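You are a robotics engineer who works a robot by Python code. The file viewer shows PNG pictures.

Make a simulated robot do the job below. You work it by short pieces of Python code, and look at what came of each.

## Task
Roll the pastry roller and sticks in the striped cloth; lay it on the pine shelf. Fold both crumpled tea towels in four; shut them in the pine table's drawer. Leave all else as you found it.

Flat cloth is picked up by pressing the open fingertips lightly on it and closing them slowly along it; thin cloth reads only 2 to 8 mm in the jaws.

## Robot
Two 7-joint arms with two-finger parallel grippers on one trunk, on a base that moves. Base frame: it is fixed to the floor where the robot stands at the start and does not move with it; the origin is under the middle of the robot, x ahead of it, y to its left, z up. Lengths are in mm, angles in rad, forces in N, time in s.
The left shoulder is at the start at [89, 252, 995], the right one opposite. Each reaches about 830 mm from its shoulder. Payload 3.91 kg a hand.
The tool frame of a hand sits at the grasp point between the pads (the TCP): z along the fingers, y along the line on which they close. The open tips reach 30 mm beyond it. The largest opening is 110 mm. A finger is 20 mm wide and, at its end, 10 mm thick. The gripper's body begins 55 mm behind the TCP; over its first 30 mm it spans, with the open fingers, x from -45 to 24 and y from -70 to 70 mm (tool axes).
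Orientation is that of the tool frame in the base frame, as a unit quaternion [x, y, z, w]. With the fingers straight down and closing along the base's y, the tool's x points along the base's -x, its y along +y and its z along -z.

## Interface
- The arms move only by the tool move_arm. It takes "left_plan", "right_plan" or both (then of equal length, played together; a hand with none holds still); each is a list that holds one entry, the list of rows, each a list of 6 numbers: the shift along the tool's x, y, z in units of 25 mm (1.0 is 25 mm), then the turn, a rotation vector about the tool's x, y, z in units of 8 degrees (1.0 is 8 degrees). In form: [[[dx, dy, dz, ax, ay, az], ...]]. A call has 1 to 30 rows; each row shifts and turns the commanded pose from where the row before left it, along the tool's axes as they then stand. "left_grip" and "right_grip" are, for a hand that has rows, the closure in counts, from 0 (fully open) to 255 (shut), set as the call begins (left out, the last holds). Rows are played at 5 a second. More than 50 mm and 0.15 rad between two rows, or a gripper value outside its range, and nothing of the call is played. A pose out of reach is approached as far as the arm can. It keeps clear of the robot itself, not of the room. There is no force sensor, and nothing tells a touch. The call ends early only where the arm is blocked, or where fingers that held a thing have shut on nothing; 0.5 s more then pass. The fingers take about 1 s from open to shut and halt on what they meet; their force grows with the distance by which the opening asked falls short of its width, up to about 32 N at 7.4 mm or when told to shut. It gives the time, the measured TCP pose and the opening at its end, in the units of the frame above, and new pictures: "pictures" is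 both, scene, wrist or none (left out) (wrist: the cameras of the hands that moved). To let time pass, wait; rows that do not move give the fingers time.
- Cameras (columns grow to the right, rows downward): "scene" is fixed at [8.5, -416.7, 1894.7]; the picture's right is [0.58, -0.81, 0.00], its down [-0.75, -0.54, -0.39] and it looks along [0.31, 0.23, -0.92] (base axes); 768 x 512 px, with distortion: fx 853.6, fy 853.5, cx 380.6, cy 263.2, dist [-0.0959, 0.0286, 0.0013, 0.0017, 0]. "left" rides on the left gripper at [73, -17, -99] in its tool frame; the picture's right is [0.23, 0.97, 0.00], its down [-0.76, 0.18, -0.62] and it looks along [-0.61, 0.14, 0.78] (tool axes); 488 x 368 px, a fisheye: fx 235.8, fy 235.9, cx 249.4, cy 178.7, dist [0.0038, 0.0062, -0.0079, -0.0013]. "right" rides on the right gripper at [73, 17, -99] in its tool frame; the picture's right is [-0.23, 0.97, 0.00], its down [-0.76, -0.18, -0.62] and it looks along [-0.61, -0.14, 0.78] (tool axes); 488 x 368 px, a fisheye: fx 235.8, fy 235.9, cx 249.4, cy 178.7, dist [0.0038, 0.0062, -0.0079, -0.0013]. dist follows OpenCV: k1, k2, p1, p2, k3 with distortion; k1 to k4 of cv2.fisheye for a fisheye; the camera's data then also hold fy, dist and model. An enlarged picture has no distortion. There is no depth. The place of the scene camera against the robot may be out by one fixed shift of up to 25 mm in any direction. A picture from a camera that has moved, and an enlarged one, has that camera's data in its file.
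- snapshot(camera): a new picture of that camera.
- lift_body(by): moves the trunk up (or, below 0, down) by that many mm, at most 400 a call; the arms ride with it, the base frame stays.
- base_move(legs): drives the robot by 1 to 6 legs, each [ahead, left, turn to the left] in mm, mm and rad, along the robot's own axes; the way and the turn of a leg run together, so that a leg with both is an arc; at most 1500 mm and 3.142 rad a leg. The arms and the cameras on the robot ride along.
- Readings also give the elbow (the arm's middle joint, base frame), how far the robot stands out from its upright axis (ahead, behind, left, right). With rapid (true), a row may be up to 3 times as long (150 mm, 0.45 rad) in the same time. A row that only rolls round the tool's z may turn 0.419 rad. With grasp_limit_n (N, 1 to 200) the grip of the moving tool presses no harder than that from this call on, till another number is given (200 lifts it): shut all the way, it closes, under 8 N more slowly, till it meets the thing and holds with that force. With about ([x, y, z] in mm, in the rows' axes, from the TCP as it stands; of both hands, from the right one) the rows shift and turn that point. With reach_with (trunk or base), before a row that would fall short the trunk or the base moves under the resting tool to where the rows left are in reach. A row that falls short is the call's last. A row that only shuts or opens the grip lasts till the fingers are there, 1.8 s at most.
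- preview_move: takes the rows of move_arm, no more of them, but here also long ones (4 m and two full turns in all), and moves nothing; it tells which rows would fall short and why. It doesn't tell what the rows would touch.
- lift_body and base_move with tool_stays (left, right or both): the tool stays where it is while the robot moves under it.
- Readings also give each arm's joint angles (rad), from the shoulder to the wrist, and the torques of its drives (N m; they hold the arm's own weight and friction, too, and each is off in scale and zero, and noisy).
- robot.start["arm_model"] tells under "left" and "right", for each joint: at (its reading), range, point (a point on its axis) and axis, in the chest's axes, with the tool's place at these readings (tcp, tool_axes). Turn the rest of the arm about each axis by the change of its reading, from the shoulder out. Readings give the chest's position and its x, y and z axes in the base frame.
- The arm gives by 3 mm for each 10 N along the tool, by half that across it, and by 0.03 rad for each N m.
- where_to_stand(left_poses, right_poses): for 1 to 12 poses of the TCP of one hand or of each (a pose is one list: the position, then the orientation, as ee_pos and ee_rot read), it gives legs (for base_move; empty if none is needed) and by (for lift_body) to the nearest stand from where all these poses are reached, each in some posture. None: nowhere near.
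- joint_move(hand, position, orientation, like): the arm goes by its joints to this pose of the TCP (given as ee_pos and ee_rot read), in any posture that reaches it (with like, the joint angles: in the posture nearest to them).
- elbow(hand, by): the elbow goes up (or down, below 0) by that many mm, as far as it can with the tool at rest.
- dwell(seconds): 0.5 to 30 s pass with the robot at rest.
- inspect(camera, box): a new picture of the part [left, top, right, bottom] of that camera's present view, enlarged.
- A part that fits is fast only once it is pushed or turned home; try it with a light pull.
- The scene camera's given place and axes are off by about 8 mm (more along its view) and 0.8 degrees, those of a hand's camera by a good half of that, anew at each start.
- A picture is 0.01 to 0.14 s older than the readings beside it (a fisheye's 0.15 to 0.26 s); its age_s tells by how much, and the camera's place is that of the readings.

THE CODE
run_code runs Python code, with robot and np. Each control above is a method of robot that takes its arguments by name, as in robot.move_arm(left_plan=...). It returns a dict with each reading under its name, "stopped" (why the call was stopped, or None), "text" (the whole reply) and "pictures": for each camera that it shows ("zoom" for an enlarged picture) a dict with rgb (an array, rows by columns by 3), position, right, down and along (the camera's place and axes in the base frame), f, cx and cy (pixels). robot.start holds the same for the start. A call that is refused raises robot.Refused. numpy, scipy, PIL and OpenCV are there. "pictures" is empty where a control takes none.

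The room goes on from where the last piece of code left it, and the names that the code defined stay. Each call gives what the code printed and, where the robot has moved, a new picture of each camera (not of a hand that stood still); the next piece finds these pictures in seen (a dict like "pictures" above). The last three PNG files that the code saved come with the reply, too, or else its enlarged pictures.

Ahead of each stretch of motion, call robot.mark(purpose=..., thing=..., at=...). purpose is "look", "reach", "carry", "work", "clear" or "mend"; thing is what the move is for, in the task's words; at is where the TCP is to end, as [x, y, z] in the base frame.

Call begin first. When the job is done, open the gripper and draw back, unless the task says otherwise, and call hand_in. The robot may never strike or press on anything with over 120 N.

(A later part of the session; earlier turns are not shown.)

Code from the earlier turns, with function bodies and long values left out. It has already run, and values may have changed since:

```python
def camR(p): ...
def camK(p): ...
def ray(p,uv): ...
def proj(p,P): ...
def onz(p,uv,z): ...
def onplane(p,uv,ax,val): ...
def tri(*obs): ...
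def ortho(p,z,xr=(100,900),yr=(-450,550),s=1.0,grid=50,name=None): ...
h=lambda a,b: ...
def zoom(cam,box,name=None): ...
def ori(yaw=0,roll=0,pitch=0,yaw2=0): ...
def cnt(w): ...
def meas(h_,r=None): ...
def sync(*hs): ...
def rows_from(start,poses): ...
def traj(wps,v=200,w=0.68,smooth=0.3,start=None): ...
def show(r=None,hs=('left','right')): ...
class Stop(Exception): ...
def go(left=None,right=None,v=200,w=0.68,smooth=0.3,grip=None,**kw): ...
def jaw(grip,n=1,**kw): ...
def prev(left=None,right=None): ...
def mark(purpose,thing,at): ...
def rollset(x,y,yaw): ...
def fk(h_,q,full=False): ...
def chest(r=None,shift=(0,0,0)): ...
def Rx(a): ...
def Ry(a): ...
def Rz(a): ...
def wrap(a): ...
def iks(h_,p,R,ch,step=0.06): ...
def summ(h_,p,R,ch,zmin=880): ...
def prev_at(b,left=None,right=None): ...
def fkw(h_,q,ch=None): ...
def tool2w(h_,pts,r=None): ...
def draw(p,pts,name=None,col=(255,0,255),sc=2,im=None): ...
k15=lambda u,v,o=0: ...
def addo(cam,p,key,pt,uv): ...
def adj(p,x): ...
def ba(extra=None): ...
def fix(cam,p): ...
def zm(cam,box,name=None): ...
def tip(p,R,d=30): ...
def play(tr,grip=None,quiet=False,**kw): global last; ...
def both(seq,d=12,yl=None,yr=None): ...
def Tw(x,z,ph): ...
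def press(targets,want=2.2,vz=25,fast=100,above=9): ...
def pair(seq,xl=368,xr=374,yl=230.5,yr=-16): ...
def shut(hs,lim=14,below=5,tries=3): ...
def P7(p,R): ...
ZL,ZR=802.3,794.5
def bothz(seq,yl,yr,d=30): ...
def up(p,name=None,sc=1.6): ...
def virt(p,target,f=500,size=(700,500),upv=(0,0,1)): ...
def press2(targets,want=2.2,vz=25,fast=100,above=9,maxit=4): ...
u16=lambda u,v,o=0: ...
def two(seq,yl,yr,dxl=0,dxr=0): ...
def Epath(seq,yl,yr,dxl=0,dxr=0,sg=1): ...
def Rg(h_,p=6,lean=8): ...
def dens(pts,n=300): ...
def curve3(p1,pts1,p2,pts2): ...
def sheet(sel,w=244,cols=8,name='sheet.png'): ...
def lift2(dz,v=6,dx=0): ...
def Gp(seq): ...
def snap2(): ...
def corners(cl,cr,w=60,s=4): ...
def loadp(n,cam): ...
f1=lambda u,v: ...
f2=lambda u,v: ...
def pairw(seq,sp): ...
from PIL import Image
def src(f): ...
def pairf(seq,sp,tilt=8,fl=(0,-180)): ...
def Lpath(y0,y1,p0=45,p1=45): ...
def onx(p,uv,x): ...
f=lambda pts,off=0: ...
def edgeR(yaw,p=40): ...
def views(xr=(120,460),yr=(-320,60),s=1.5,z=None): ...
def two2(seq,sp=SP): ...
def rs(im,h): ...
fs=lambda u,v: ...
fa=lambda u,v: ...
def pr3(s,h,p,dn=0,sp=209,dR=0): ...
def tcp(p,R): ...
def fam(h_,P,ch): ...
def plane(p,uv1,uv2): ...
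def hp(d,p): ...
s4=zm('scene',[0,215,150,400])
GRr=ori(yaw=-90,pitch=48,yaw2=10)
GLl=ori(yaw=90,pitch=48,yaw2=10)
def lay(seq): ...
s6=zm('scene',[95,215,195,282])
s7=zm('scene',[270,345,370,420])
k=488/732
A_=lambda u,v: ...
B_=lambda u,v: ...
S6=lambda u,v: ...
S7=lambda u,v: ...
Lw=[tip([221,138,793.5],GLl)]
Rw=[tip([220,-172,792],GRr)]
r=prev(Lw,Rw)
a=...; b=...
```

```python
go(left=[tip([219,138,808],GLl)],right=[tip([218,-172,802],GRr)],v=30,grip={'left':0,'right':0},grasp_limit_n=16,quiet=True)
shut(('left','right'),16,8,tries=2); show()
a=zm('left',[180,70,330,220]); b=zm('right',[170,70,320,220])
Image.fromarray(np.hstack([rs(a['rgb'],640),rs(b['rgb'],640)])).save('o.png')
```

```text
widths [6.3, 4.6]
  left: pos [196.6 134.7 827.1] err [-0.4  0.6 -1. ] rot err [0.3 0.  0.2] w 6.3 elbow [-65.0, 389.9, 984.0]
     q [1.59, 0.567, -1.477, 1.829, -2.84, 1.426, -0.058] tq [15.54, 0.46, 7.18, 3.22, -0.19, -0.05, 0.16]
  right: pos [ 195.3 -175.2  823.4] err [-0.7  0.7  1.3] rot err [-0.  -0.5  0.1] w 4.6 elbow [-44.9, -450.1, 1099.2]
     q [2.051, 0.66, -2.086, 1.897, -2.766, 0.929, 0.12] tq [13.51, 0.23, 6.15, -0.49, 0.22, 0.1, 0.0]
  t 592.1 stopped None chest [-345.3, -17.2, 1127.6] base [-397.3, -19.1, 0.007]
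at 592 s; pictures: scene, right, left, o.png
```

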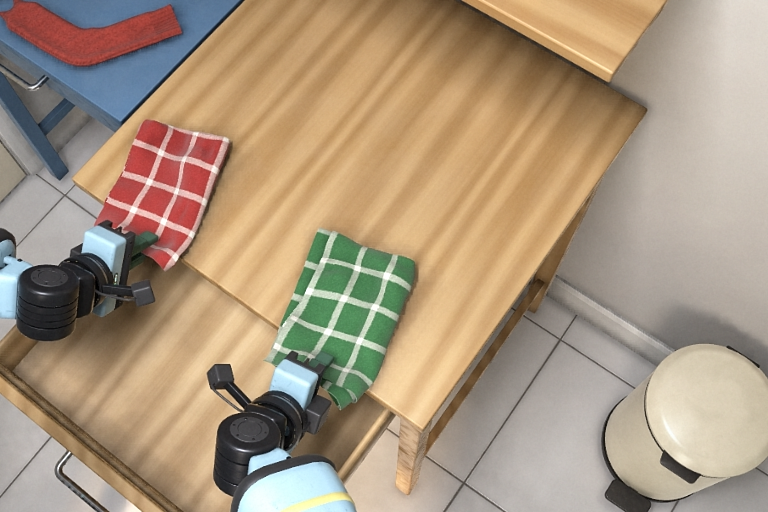

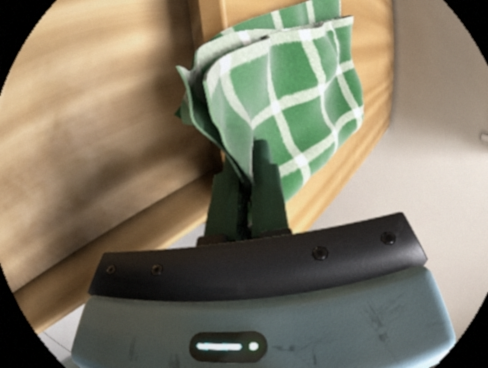

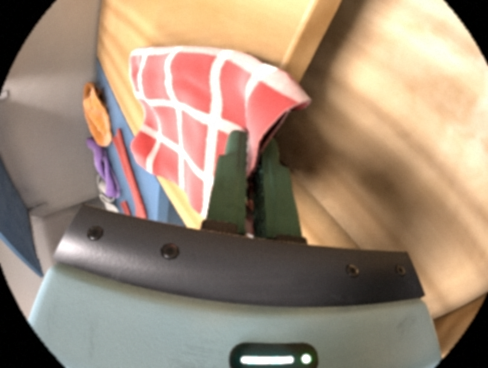

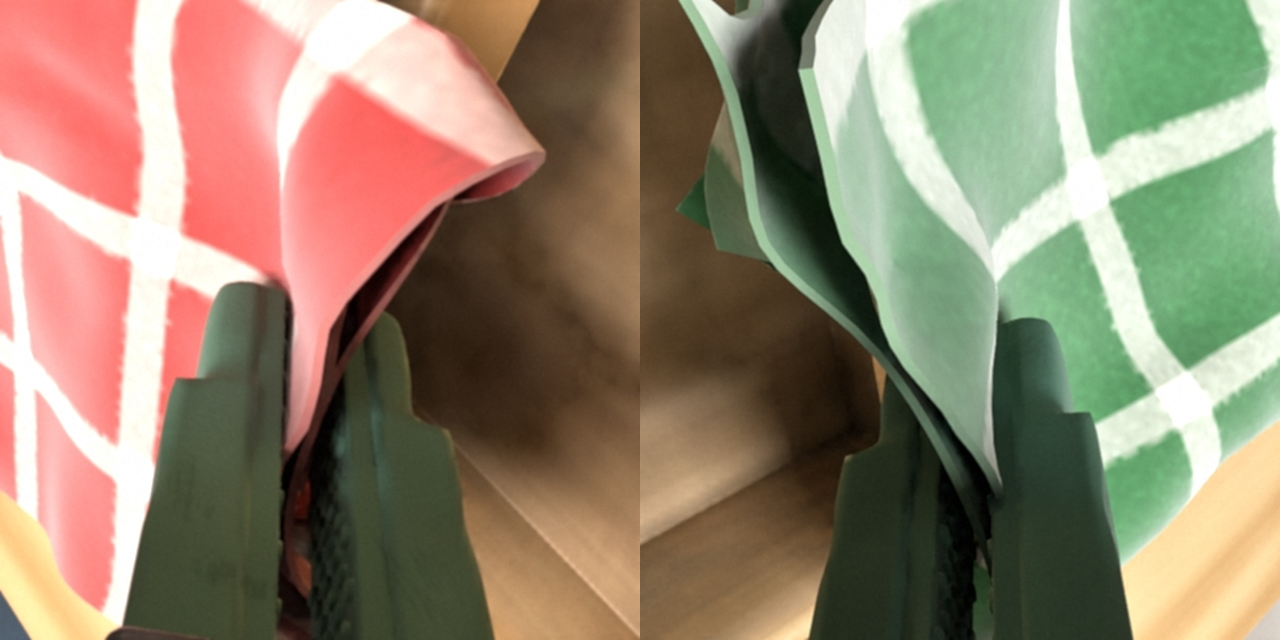

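```python
SEQ1=[(214,50,42,9,137,-168),(198,125,28,4,132,-148),(176,190,15,0,127,-125)]
L2,R2=lay(SEQ1)
mark('carry','folded tea towels, into the drawer',tip([40,127,ZL-72],ori(pitch=15))[0])
r=prev(L2,R2)
if 'every row' in r['text']:
    go(left=L2[:2],right=R2[:2],v=[70,110],grasp_limit_n=16)
```

```text
every row is in reach
  left: pos [183.4 130.1 951.6] err [-0.6 -0.9 -2.2] rot err [0.2 0.4 0.1] w 5.0 elbow [-40.8, 393.1, 1056.1]
     q [1.82, 0.571, -1.255, 1.827, -2.187, 1.637, -0.37] tq [18.65, 1.18, 9.32, 2.58, -0.55, -0.2, 0.1]
  right: pos [ 182.4 -148.7  948.3] err [-1.6  0.3 -1.7] rot err [-0.3  0.1  0.2] w 4.8 elbow [-39.1, -417.8, 1206.9]
     q [2.409, 0.55, -2.016, 1.848, -1.85, 1.087, -0.241] tq [16.42, 0.21, 8.97, -3.02, -0.53, -0.1, 0.02]
  t 594.8 stopped None chest [-344.8, -17.5, 1128.1] base [-397.3, -19.1, 0.007]
at 595 s; pictures: scene, right, left
```

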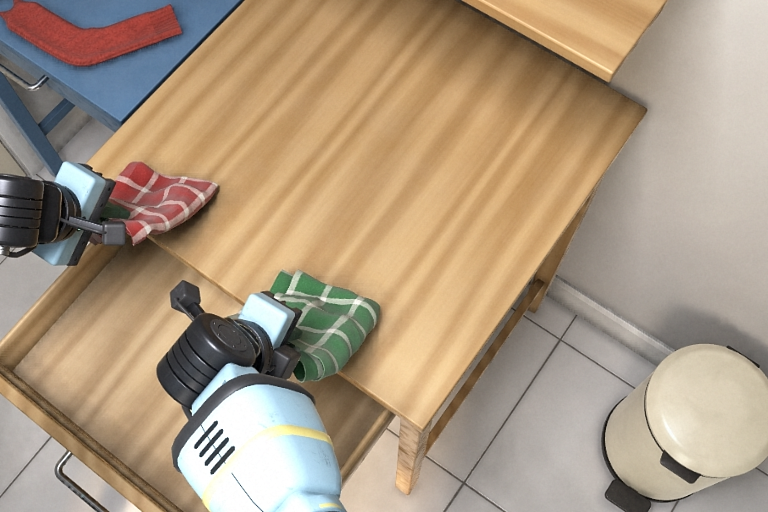

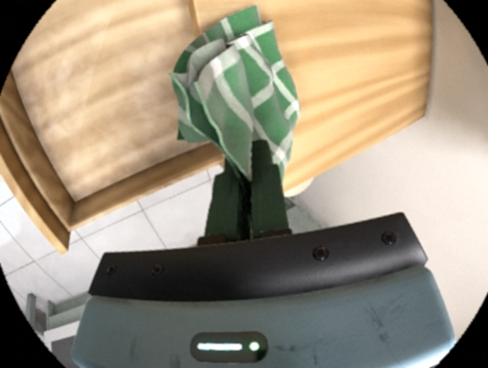

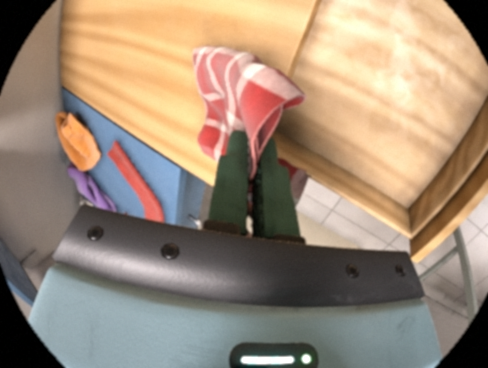

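```python
a=zm('left',[160,30,350,220]); b=zm('right',[140,0,340,200])
Image.fromarray(np.hstack([rs(a['rgb'],700),rs(b['rgb'],700)])).save('o.png')
s6=zm('scene',[80,150,400,390],'a.png')
```

```text
at 595 s; pictures: o.png, a.png
```

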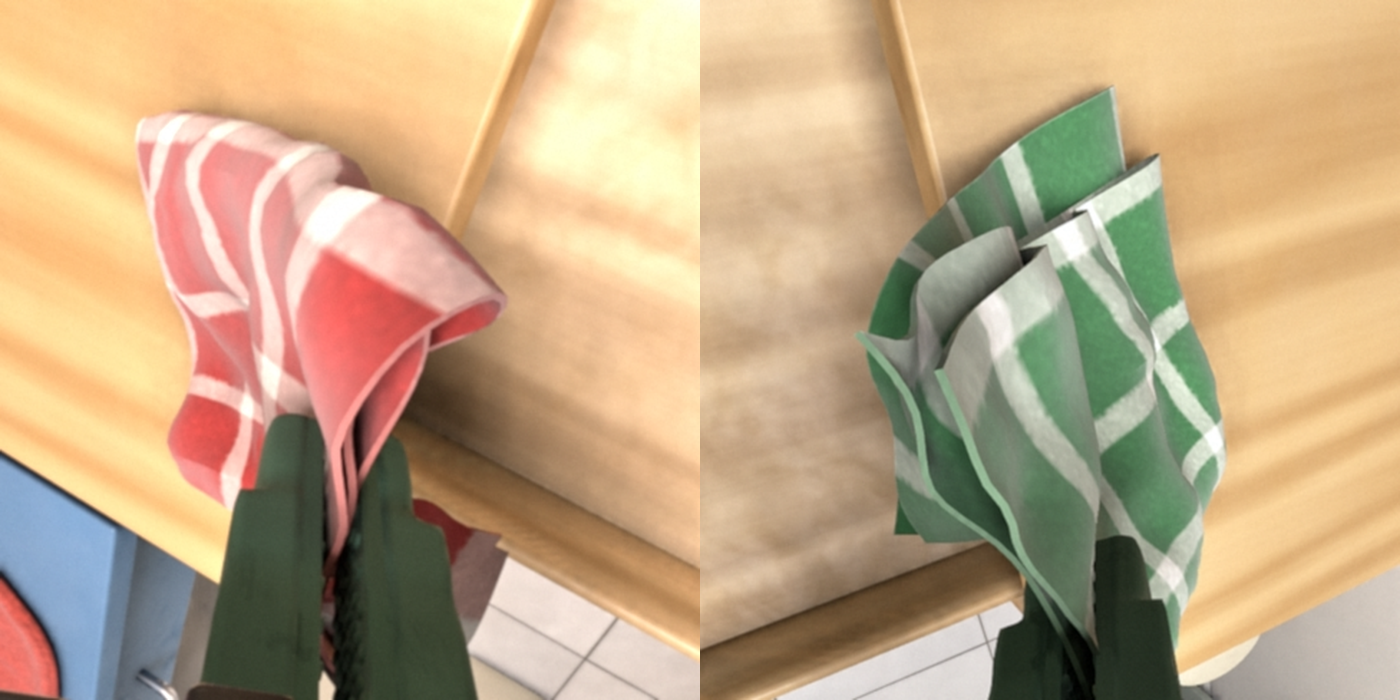

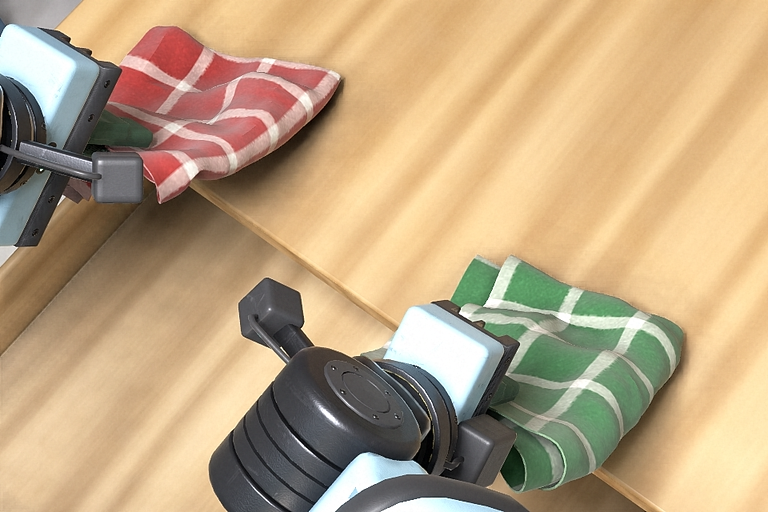

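```python
SEQ2=[(165,168,24,1,128,-128),(140,168,22,0,126,-124),(142,110,22,0,126,-124)]
L2,R2=lay(SEQ2)
r=prev(L2,R2)
if 'every row' in r['text']:
    go(left=L2,right=R2,v=[90,60,90])
    a=zm('left',[140,0,400,260]); b=zm('right',[100,0,360,260])
    Image.fromarray(np.hstack([rs(a['rgb'],700),rs(b['rgb'],700)])).save('o.png')
```

```text
every row is in reach
  left: pos [130.4 126.1 938. ] err [-0.4  0.1 -2.1] rot err [ 0.1 -0.   0.2] w 5.0 elbow [-51.0, 405.8, 1047.0]
     q [1.78, 0.614, -1.241, 1.974, -2.098, 1.691, -0.34] tq [18.25, 1.34, 8.96, 2.18, -0.32, -0.14, 0.05]
  right: pos [ 129.2 -123.8  934.8] err [-1.6  0.2 -1.5] rot err [-0.1  0.1 -0. ] w 4.8 elbow [-32.1, -402.0, 1209.0]
     q [2.407, 0.499, -1.998, 1.948, -1.784, 1.176, -0.065] tq [15.73, 0.45, 8.76, -3.0, -0.48, -0.03, -0.04]
  t 597.3 stopped None chest [-344.7, -17.4, 1127.7] base [-397.3, -19.1, 0.007]
at 597 s; pictures: scene, right, left, o.png
```

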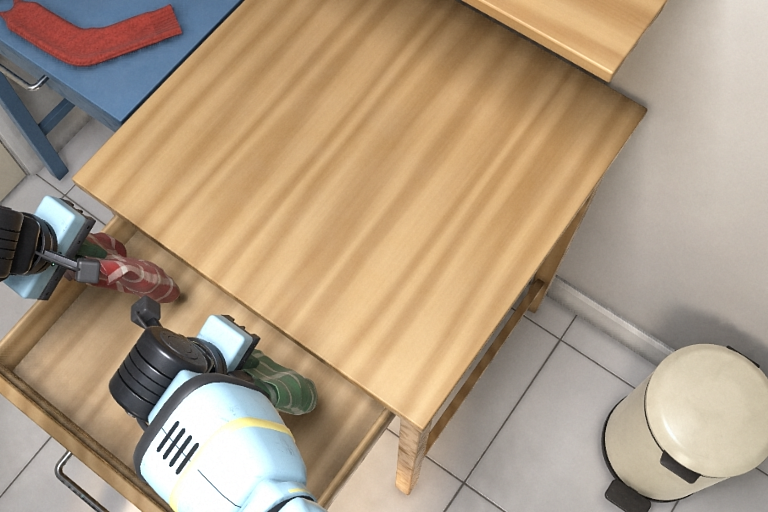

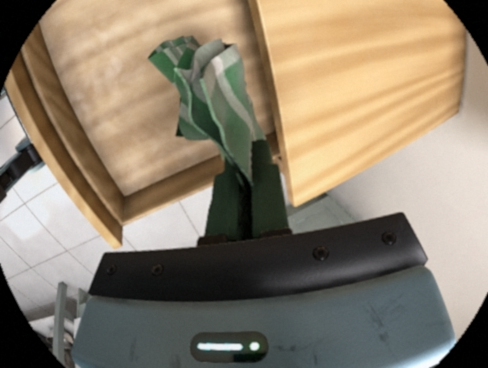

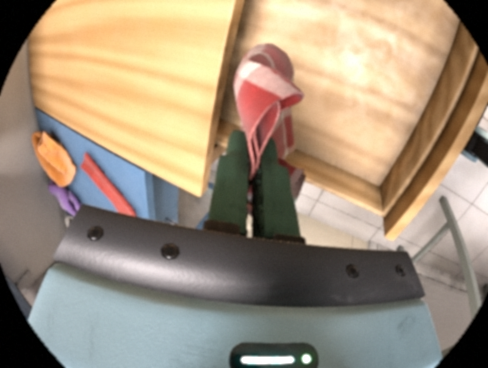

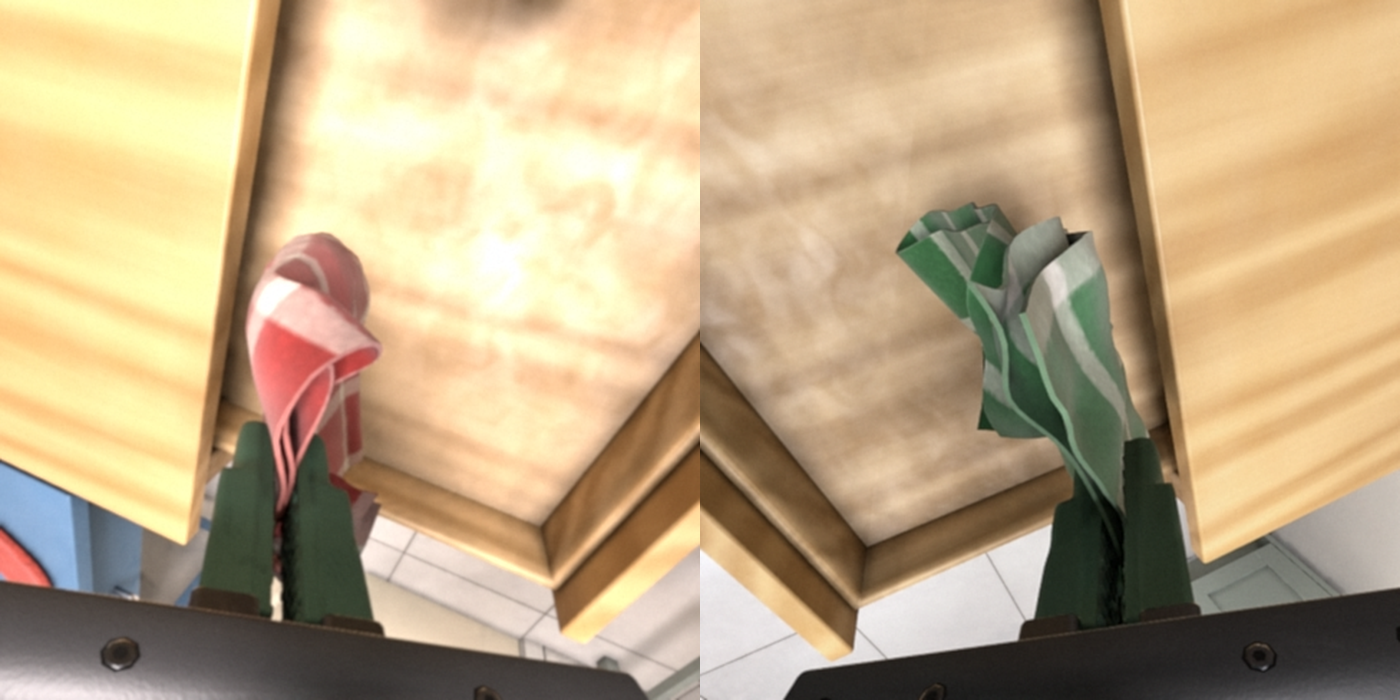

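```python
k=488/700
A_=lambda u,v:(a,(u*k,v*k)); B_=lambda u,v:(b,((u-700)*k,v*k))
for z in (725,740):
    print(z,'green low corner, upper corner',onz(b,[B_(897,248)[1],B_(1092,233)[1],B_(1000,205)[1]],z).round(0).tolist(),'red',onz(a,[A_(315,235)[1],A_(368,290)[1],A_(360,450)[1]],z).round(0).tolist())
# drawer floor from the inner corners
print('left-front floor corner',tri(A_(541,523),(s4,(88,428))),'wall top',tri(A_(552,582),(s4,(30,400))))
for z in (655,665,675): print(z,'right-front floor corner',onz(b,[B_(866,545)[1]],z).round(0))
print('front top', onx(a,[A_(563,637)[1]],-53).round(0), onx(b,[B_(836,657)[1]],-53).round(0), onx(a,[A_(590,641)[1]],-71).round(0))
s6=zm('scene',[70,215,340,430],'a.png')
```

```text
725 green low corner, upper corner [[97.0, -53.0, 725.0], [209.0, -74.0, 725.0], [159.0, -48.0, 725.0]] red [[203.0, 83.0, 725.0], [161.0, 102.0, 725.0], [128.0, 207.0, 725.0]]
740 green low corner, upper corner [[98.0, -53.0, 740.0], [204.0, -73.0, 740.0], [157.0, -48.0, 740.0]] red [[199.0, 82.0, 740.0], [159.0, 100.0, 740.0], [127.0, 199.0, 740.0]]
left-front floor corner (array([-40.2, 246.3, 650.4]), [1.6, 1.6]) wall top (array([-44.3, 248.2, 722. ]), [2.4, 2.4])
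655 right-front floor corner [[ -45. -258.  655.]]
665 right-front floor corner [[ -41. -252.  665.]]
675 right-front floor corner [[ -37. -246.  675.]]
front top [[-53. 261. 766.]] [[ -53. -256.  784.]] [[-71. 259. 760.]]
at 600 s; pictures: a.png
```

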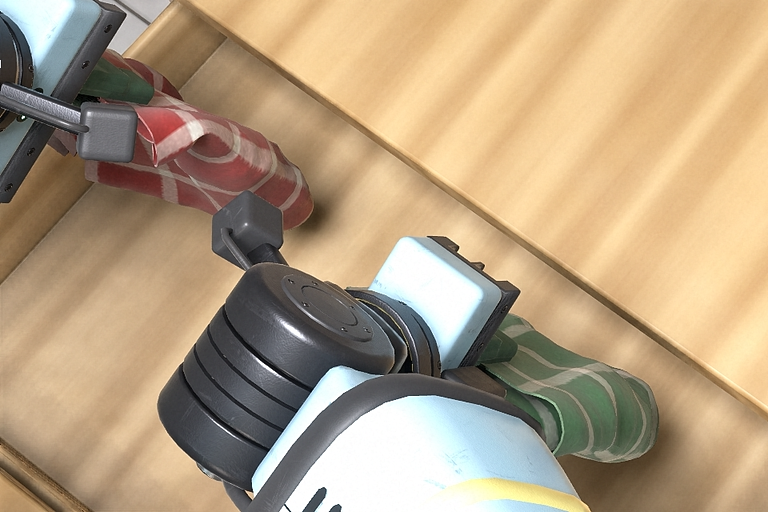

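```python
SEQ3=[(170,66,48,0,130,-112),(166,38,52,0,128,-112),(124,17,50,0,120,-120)]
SEQ4=[(82,-18,40,0,113,-128),(50,-58,22,0,109,-134),(43,-85,12,0,108,-135)]
L2,R2=lay(SEQ3+SEQ4)
r=prev(L2,R2)
if 'every row' in r['text']:
    go(left=L2[:3],right=R2[:3],v=[90,70,80],w=0.6)
    a=zm('left',[160,0,420,260]); b=zm('right',[80,0,340,260])
    Image.fromarray(np.hstack([rs(a['rgb'],700),rs(b['rgb'],700)])).save('o.png')
```

```text
every row is in reach
  left: pos [100.4 119.8 835.8] err [-0.6 -0.2 -2.8] rot err [-0. -0.  0.] w 5.0 elbow [-54.1, 413.0, 1053.1]
     q [1.869, 0.641, -1.922, 2.196, -2.864, 1.443, 0.25] tq [14.87, 0.36, 8.37, 2.98, -0.89, 0.23, 0.15]
  right: pos [  99.8 -120.   832.6] err [-1.2  0.  -2.2] rot err [-0.2 -0.   0. ] w 4.8 elbow [-8.0, -373.0, 1126.8]
     q [2.152, 0.394, -2.236, 2.155, -2.731, 1.395, 0.59] tq [15.14, 0.87, 7.62, -0.26, -0.68, 0.44, -0.03]
  t 603.2 stopped None chest [-344.7, -17.4, 1127.8] base [-397.3, -19.1, 0.007]
at 603 s; pictures: scene, right, left, o.png
```

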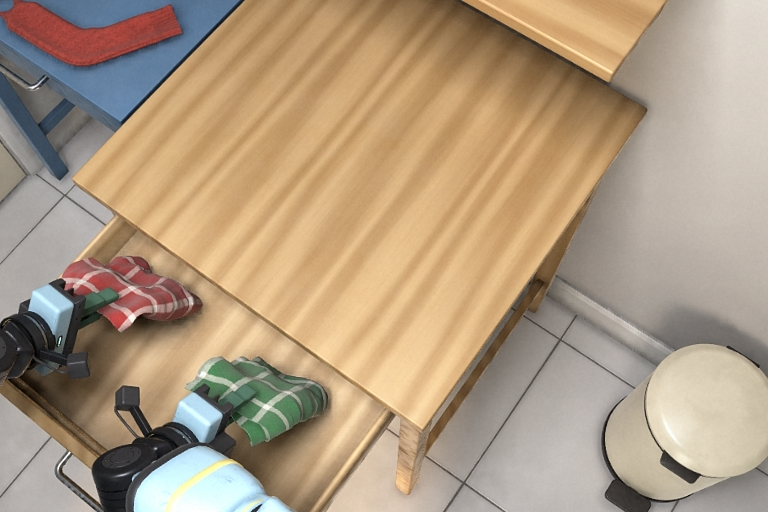

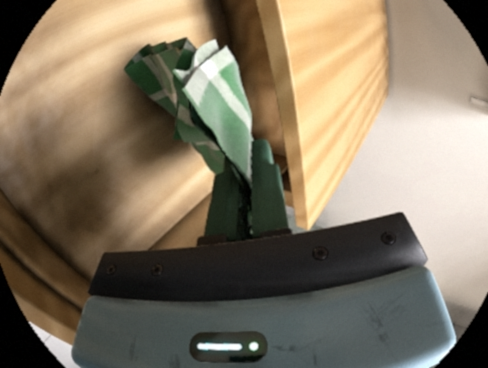

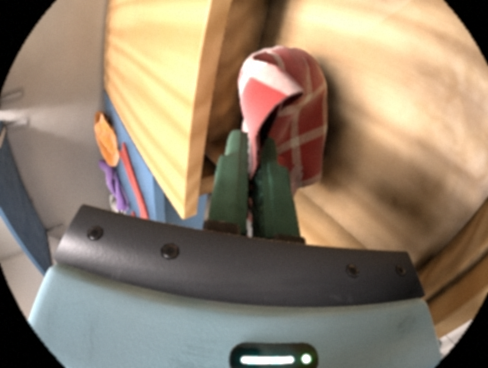

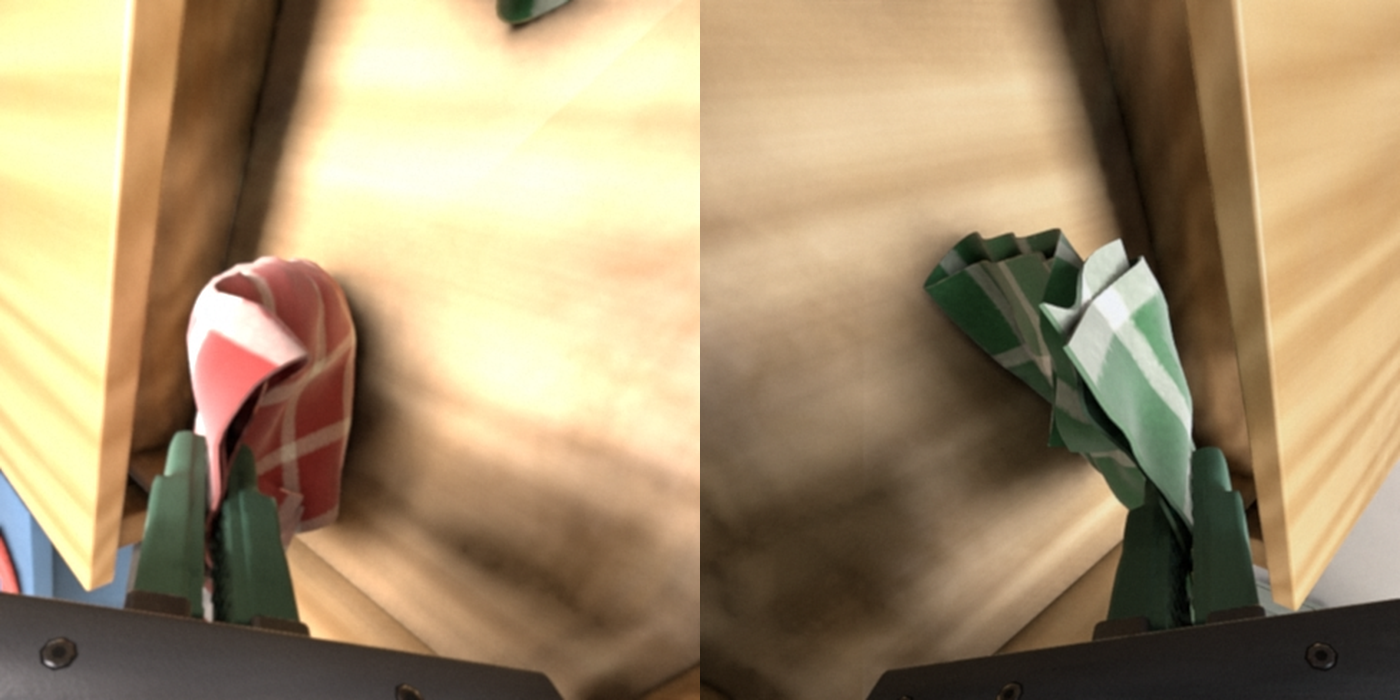

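```python
A_=lambda u,v:(a,(u*k,v*k)); B_=lambda u,v:(b,((u-700)*k,v*k))
for z in (657,675):
    print(z,'green low far edge',onz(b,[B_(925,288)[1],B_(1030,380)[1],B_(1130,508)[1]],z).round(0).tolist(),'red low far edge',onz(a,[A_(335,280)[1],A_(355,380)[1],A_(338,520)[1]],z).round(0).tolist())
print('back wall',onz(b,[B_(1095,0)[1],B_(1150,250)[1]],655).round(0).tolist(),onz(a,[A_(283,0)[1],A_(232,250)[1]],655).round(0).tolist())
print('green corner in left cam',tri(B_(925,288),A_(512,24)))
s6=zm('scene',[50,235,350,460],'a.png')
b_=zm('right',[110,20,230,140]); a_=zm('left',[250,40,400,200])
Image.fromarray(np.hstack([rs(a_['rgb'],600),rs(b_['rgb'],600)])).save('o.png')
```

```text
657 green low far edge [[129.0, -51.0, 657.0], [158.0, -111.0, 657.0], [190.0, -238.0, 657.0]] red low far edge [[208.0, 74.0, 657.0], [168.0, 121.0, 657.0], [134.0, 211.0, 657.0]]
675 green low far edge [[122.0, -50.0, 675.0], [150.0, -106.0, 675.0], [180.0, -224.0, 675.0]] red low far edge [[196.0, 73.0, 675.0], [159.0, 115.0, 675.0], [128.0, 199.0, 675.0]]
back wall [[292.0, 48.0, 655.0], [288.0, -70.0, 655.0]] [[309.0, -42.0, 655.0], [305.0, 80.0, 655.0]]
green corner in left cam (array([151.5, -40.5, 651.1]), [22.3, 22.3])
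at 604 s; pictures: a.png, o.png
```

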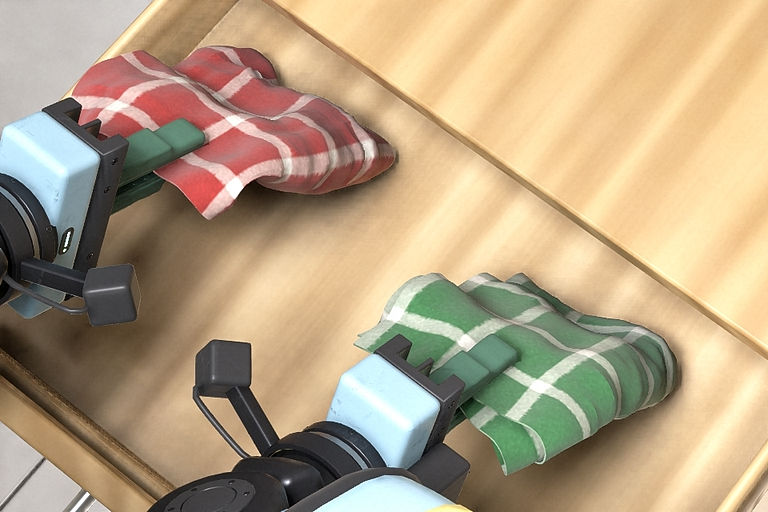

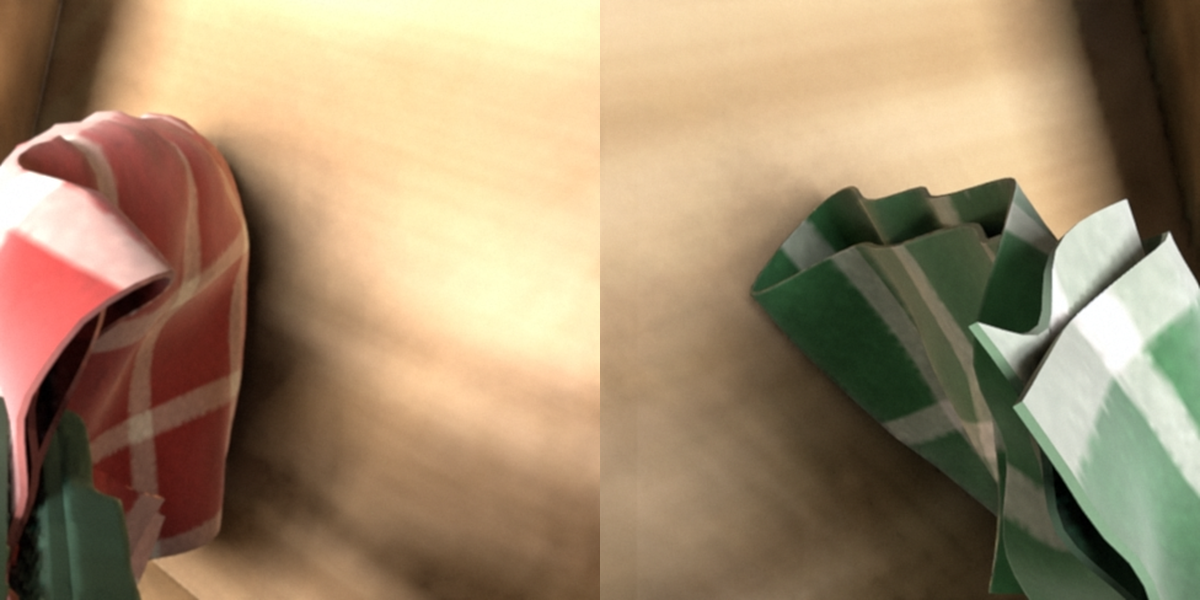

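```python
print('red spine end',tri((s6,(396,157)),A_(318,266)),tri((s6,(396,157)),A_(335,280)))
pl=fix('left',robot.snapshot(camera='left')['pictures']['left']); pr=fix('right',robot.snapshot(camera='right')['pictures']['right'])
g1=zm('left',[330,0,488,130]); g2=zm('right',[0,0,160,130])
Image.fromarray(np.hstack([rs(g1['rgb'],600),rs(g2['rgb'],600)])).save('o.png')
for z in (655,670,685): print(z,onz(s6,[(396,157),(680,370)],z).round(0).tolist())
```

```text
red spine end (array([210. ,  68. , 674.9]), [1.4, 1.4]) (array([213. ,  75.6, 650.8]), [0.6, 0.6])
655 [[213.0, 75.0, 655.0], [207.0, -175.0, 655.0]]
670 [[210.0, 69.0, 670.0], [204.0, -178.0, 670.0]]
685 [[208.0, 63.0, 685.0], [202.0, -181.0, 685.0]]
at 604 s; pictures: o.png
```

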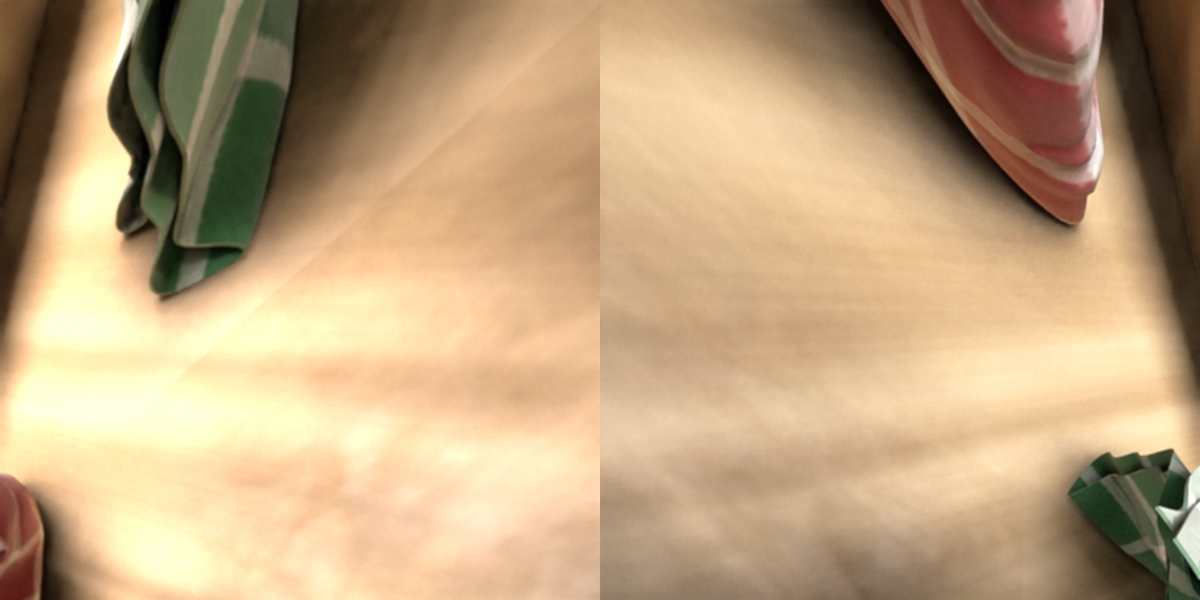

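```python
SEQ3=[(128,36,50,-3,120,-118),(168,34,50,-12,120,-116),(176,16,50,-12,120,-116),(122,7,46,-10,116,-122),(78,-26,34,-6,112,-128)]
SEQ4=[(52,-60,21,-3,109,-133),(43,-85,12,0,108,-135)]
L2,R2=lay(SEQ3+SEQ4)
r=prev(L2,R2)
if 'every row' in r['text']:
    mark('carry','folded tea towels, into the drawer',L2[-1][0])
    go(left=L2[:5],right=R2[:5],v=[70,80,50,70,70],w=0.6)
    a=zm('left',[160,0,488,260]); b=zm('right',[0,0,340,260])
    Image.fromarray(np.hstack([rs(a['rgb'],700),rs(b['rgb'],700)])).save('o.png')
    s6=zm('scene',[30,235,350,480],'a.png')
```

```text
every row is in reach
  left: pos [ 60.6 113.1 799.6] err [-0.7 -0.7 -1.6] rot err [0.2 0.1 0.2] w 5.0 elbow [-54.9, 416.0, 1055.9]
     q [1.883, 0.648, -1.936, 2.199, -2.597, 1.316, 0.126] tq [13.82, 0.13, 7.67, 2.62, -0.62, 0.12, 0.14]
  right: pos [  59.6 -126.   795.6] err [-1.7  0.2 -1.8] rot err [ 0.3  0.1 -0.1] w 4.8 elbow [-9.9, -381.0, 1107.1]
     q [2.086, 0.422, -2.162, 2.147, -2.47, 1.34, 0.553] tq [14.58, 0.73, 7.8, 0.24, -0.42, 0.24, -0.05]
  t 607.0 stopped None chest [-344.7, -17.3, 1127.1] base [-397.3, -19.1, 0.007]
at 607 s; pictures: scene, right, left, o.png, a.png
```

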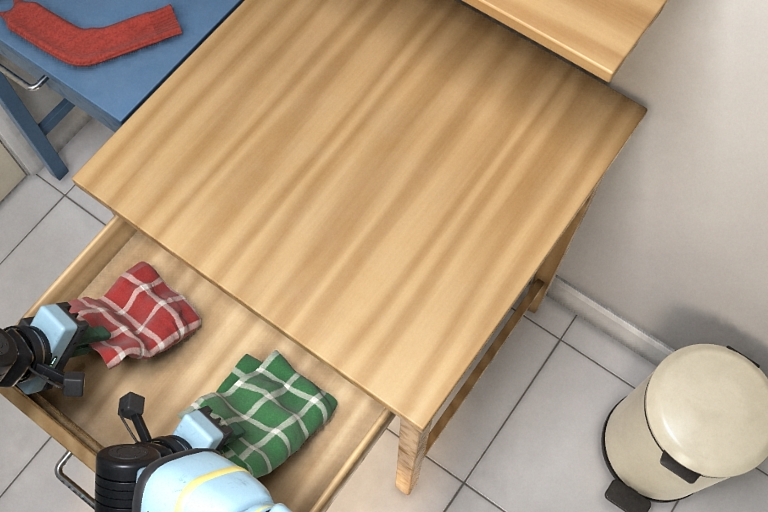

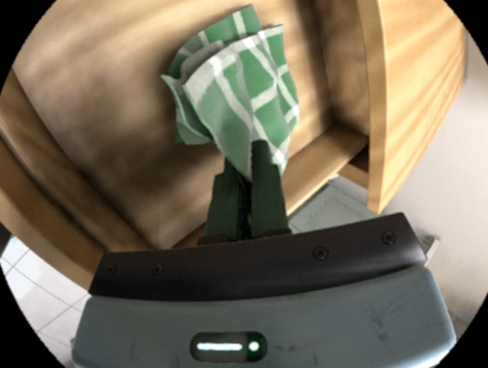

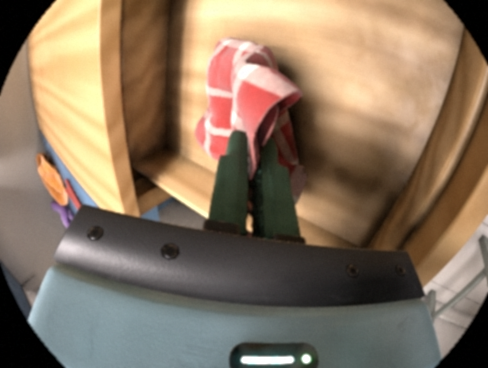

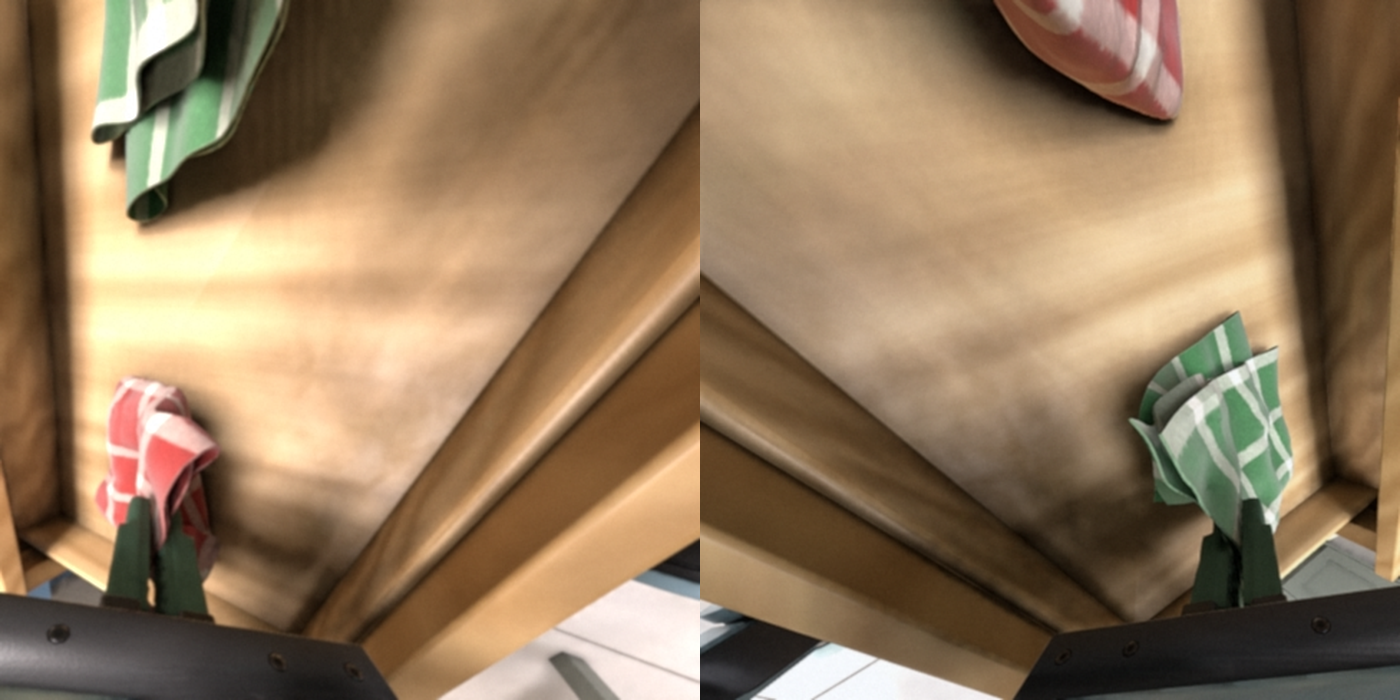

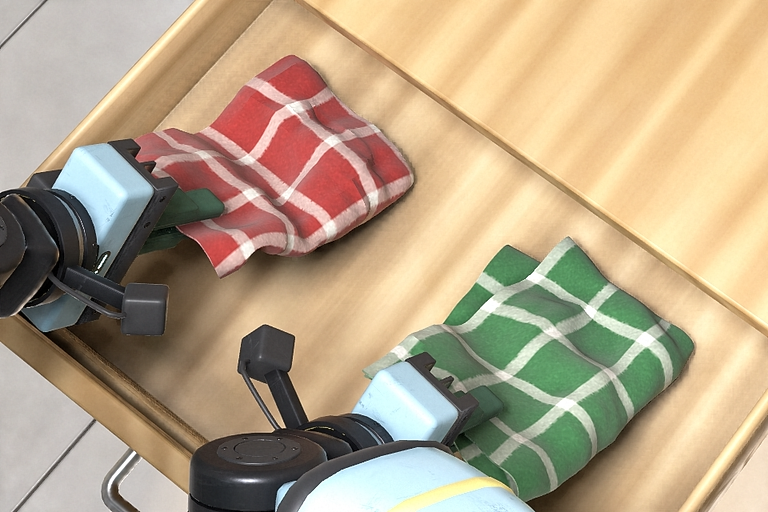

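```python
SEQ4=[(54,-60,21,-3,109,-133),(45,-85,13,0,104,-138),(45,-104,11,0,98,-144)]
L2,R2=lay(SEQ4)
r=prev(L2,R2)
if 'every row' in r['text']:
    go(left=L2,right=R2,v=[70,60,50],w=0.5)
    a=zm('left',[160,20,400,260]); b=zm('right',[100,20,340,260])
    Image.fromarray(np.hstack([rs(a['rgb'],700),rs(b['rgb'],700)])).save('o.png')
    s6=zm('scene',[30,235,350,500],'a.png')
```

```text
every row is in reach
  left: pos [ 38.4  97.2 725.9] err [-0.9 -0.8 -1.8] rot err [ 0.1 -0.1  0.1] w 5.0 elbow [-42.0, 380.0, 1028.1]
     q [1.792, 0.527, -1.911, 1.932, -2.189, 1.223, 0.014] tq [16.0, 0.27, 7.79, 2.88, -0.13, -0.09, 0.11]
  right: pos [  37.7 -144.5  722.9] err [-1.6 -0.5 -1. ] rot err [ 0.  -0.2 -0. ] w 4.6 elbow [-17.9, -396.0, 1088.1]
     q [2.023, 0.468, -2.215, 1.958, -2.131, 1.004, 0.168] tq [14.62, 0.73, 7.42, 0.36, -0.3, 0.05, 0.01]
  t 609.4 stopped None chest [-344.9, -17.4, 1128.3] base [-397.3, -19.1, 0.007]
at 610 s; pictures: scene, right, left, o.png, a.png
```

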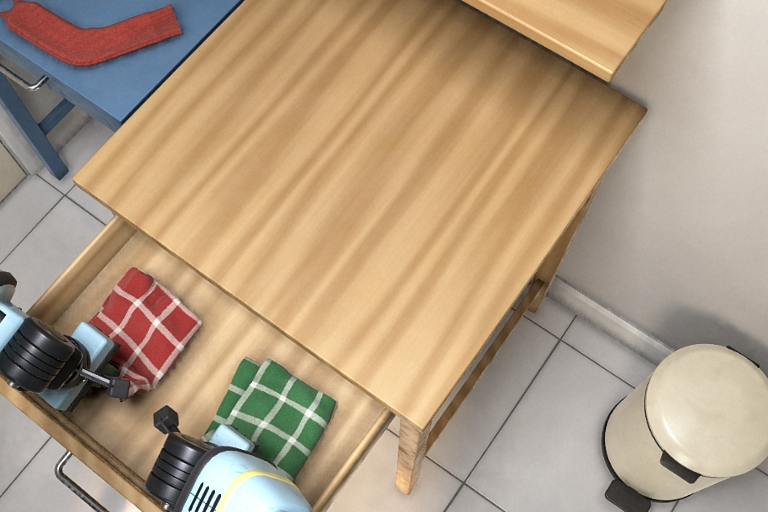

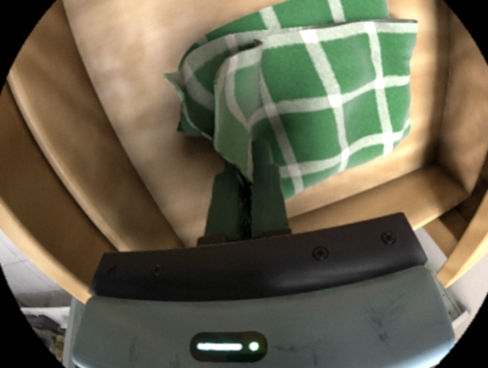

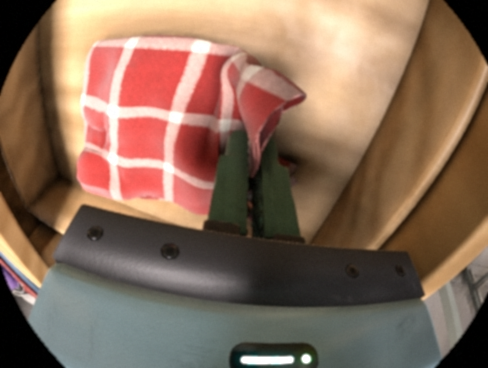

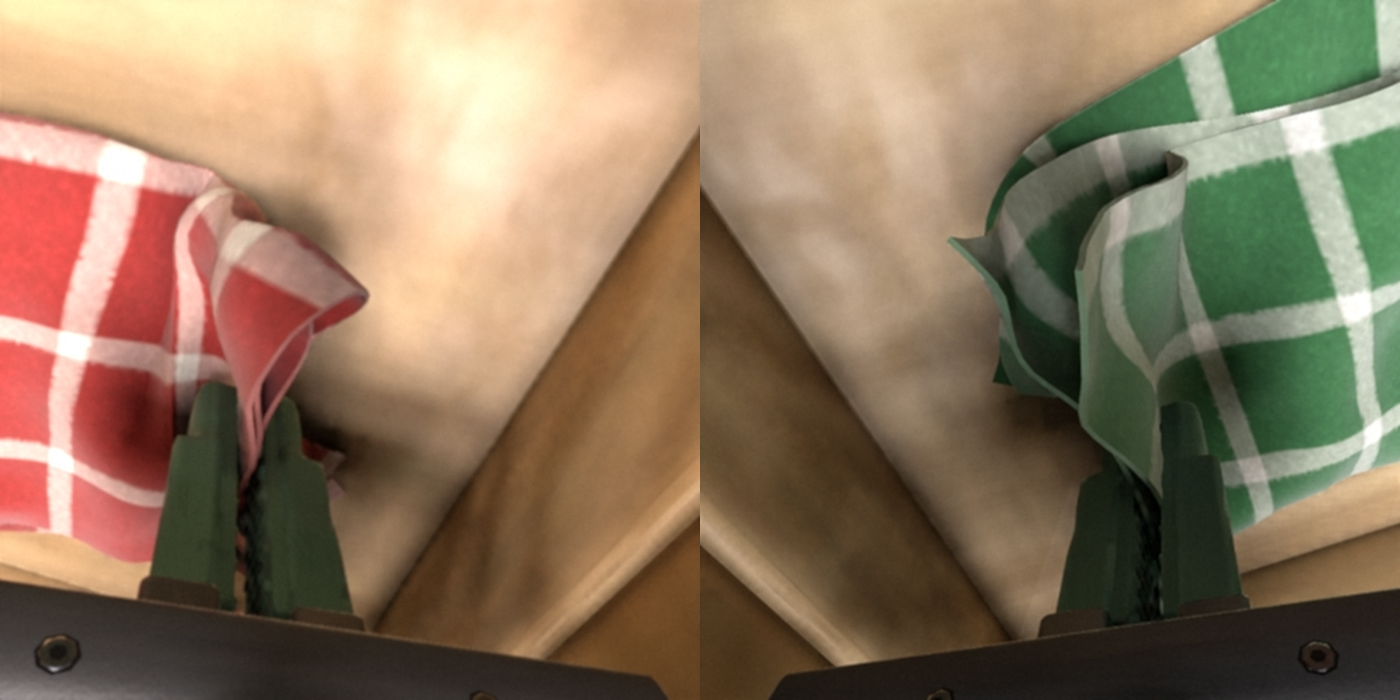

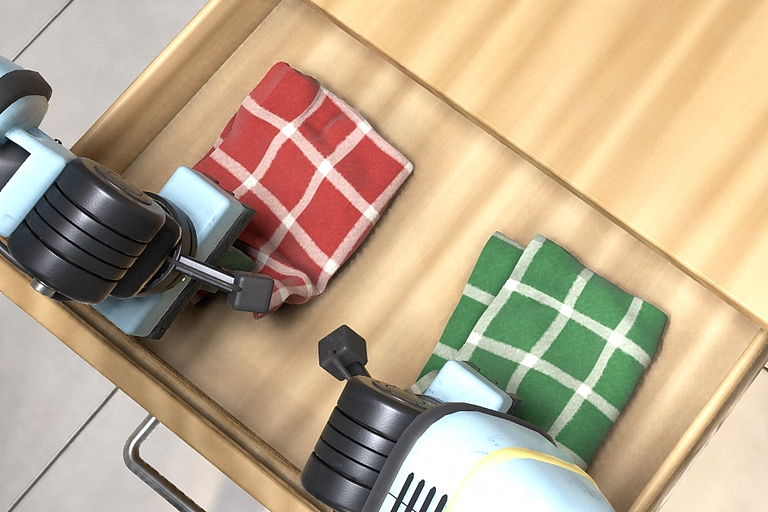

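```python
SEQ5=[(24,-102,0,0,98,-144),(2,-108,-11,0,98,-144),(4,-60,-8,0,100,-144),(30,30,5,0,125,-160)]
L2,R2=lay(SEQ5)
r=prev(L2,R2)
if 'every row' in r['text']:
    mark('clear','folded tea towels',L2[-1][0])
    jaw({'left':26,'right':26},quiet=True)
    go(left=L2,right=R2,v=[45,45,110,160],w=0.5)
    a=zm('left',[160,0,400,240]); b=zm('right',[100,0,340,240])
    Image.fromarray(np.hstack([rs(a['rgb'],700),rs(b['rgb'],700)])).save('o.png')
    s6=zm('scene',[30,245,350,510],'a.png')
```

```text
every row is in reach
  left: pos [ 26.9 125.  860.4] err [-0.5  0.  -1.8] rot err [0.2 0.2 0.3] w 26.0 elbow [-52.0, 422.0, 1103.1]
     q [2.03, 0.674, -1.756, 2.128, -1.791, 1.407, -0.094] tq [15.95, 0.28, 8.51, 1.72, -0.04, 0.05, 0.03]
  right: pos [  26.2 -159.9  857.3] err [-1.2  0.1 -1.1] rot err [-0.3  0.1  0.1] w 25.6 elbow [-40.9, -434.0, 1177.0]
     q [2.323, 0.602, -2.103, 2.143, -1.691, 1.134, -0.033] tq [14.4, -0.9, 8.06, -1.61, -0.04, 0.08, -0.07]
  t 612.9 stopped None chest [-344.6, -17.4, 1127.8] base [-397.3, -19.1, 0.007]
at 613 s; pictures: scene, right, left, o.png, a.png
```

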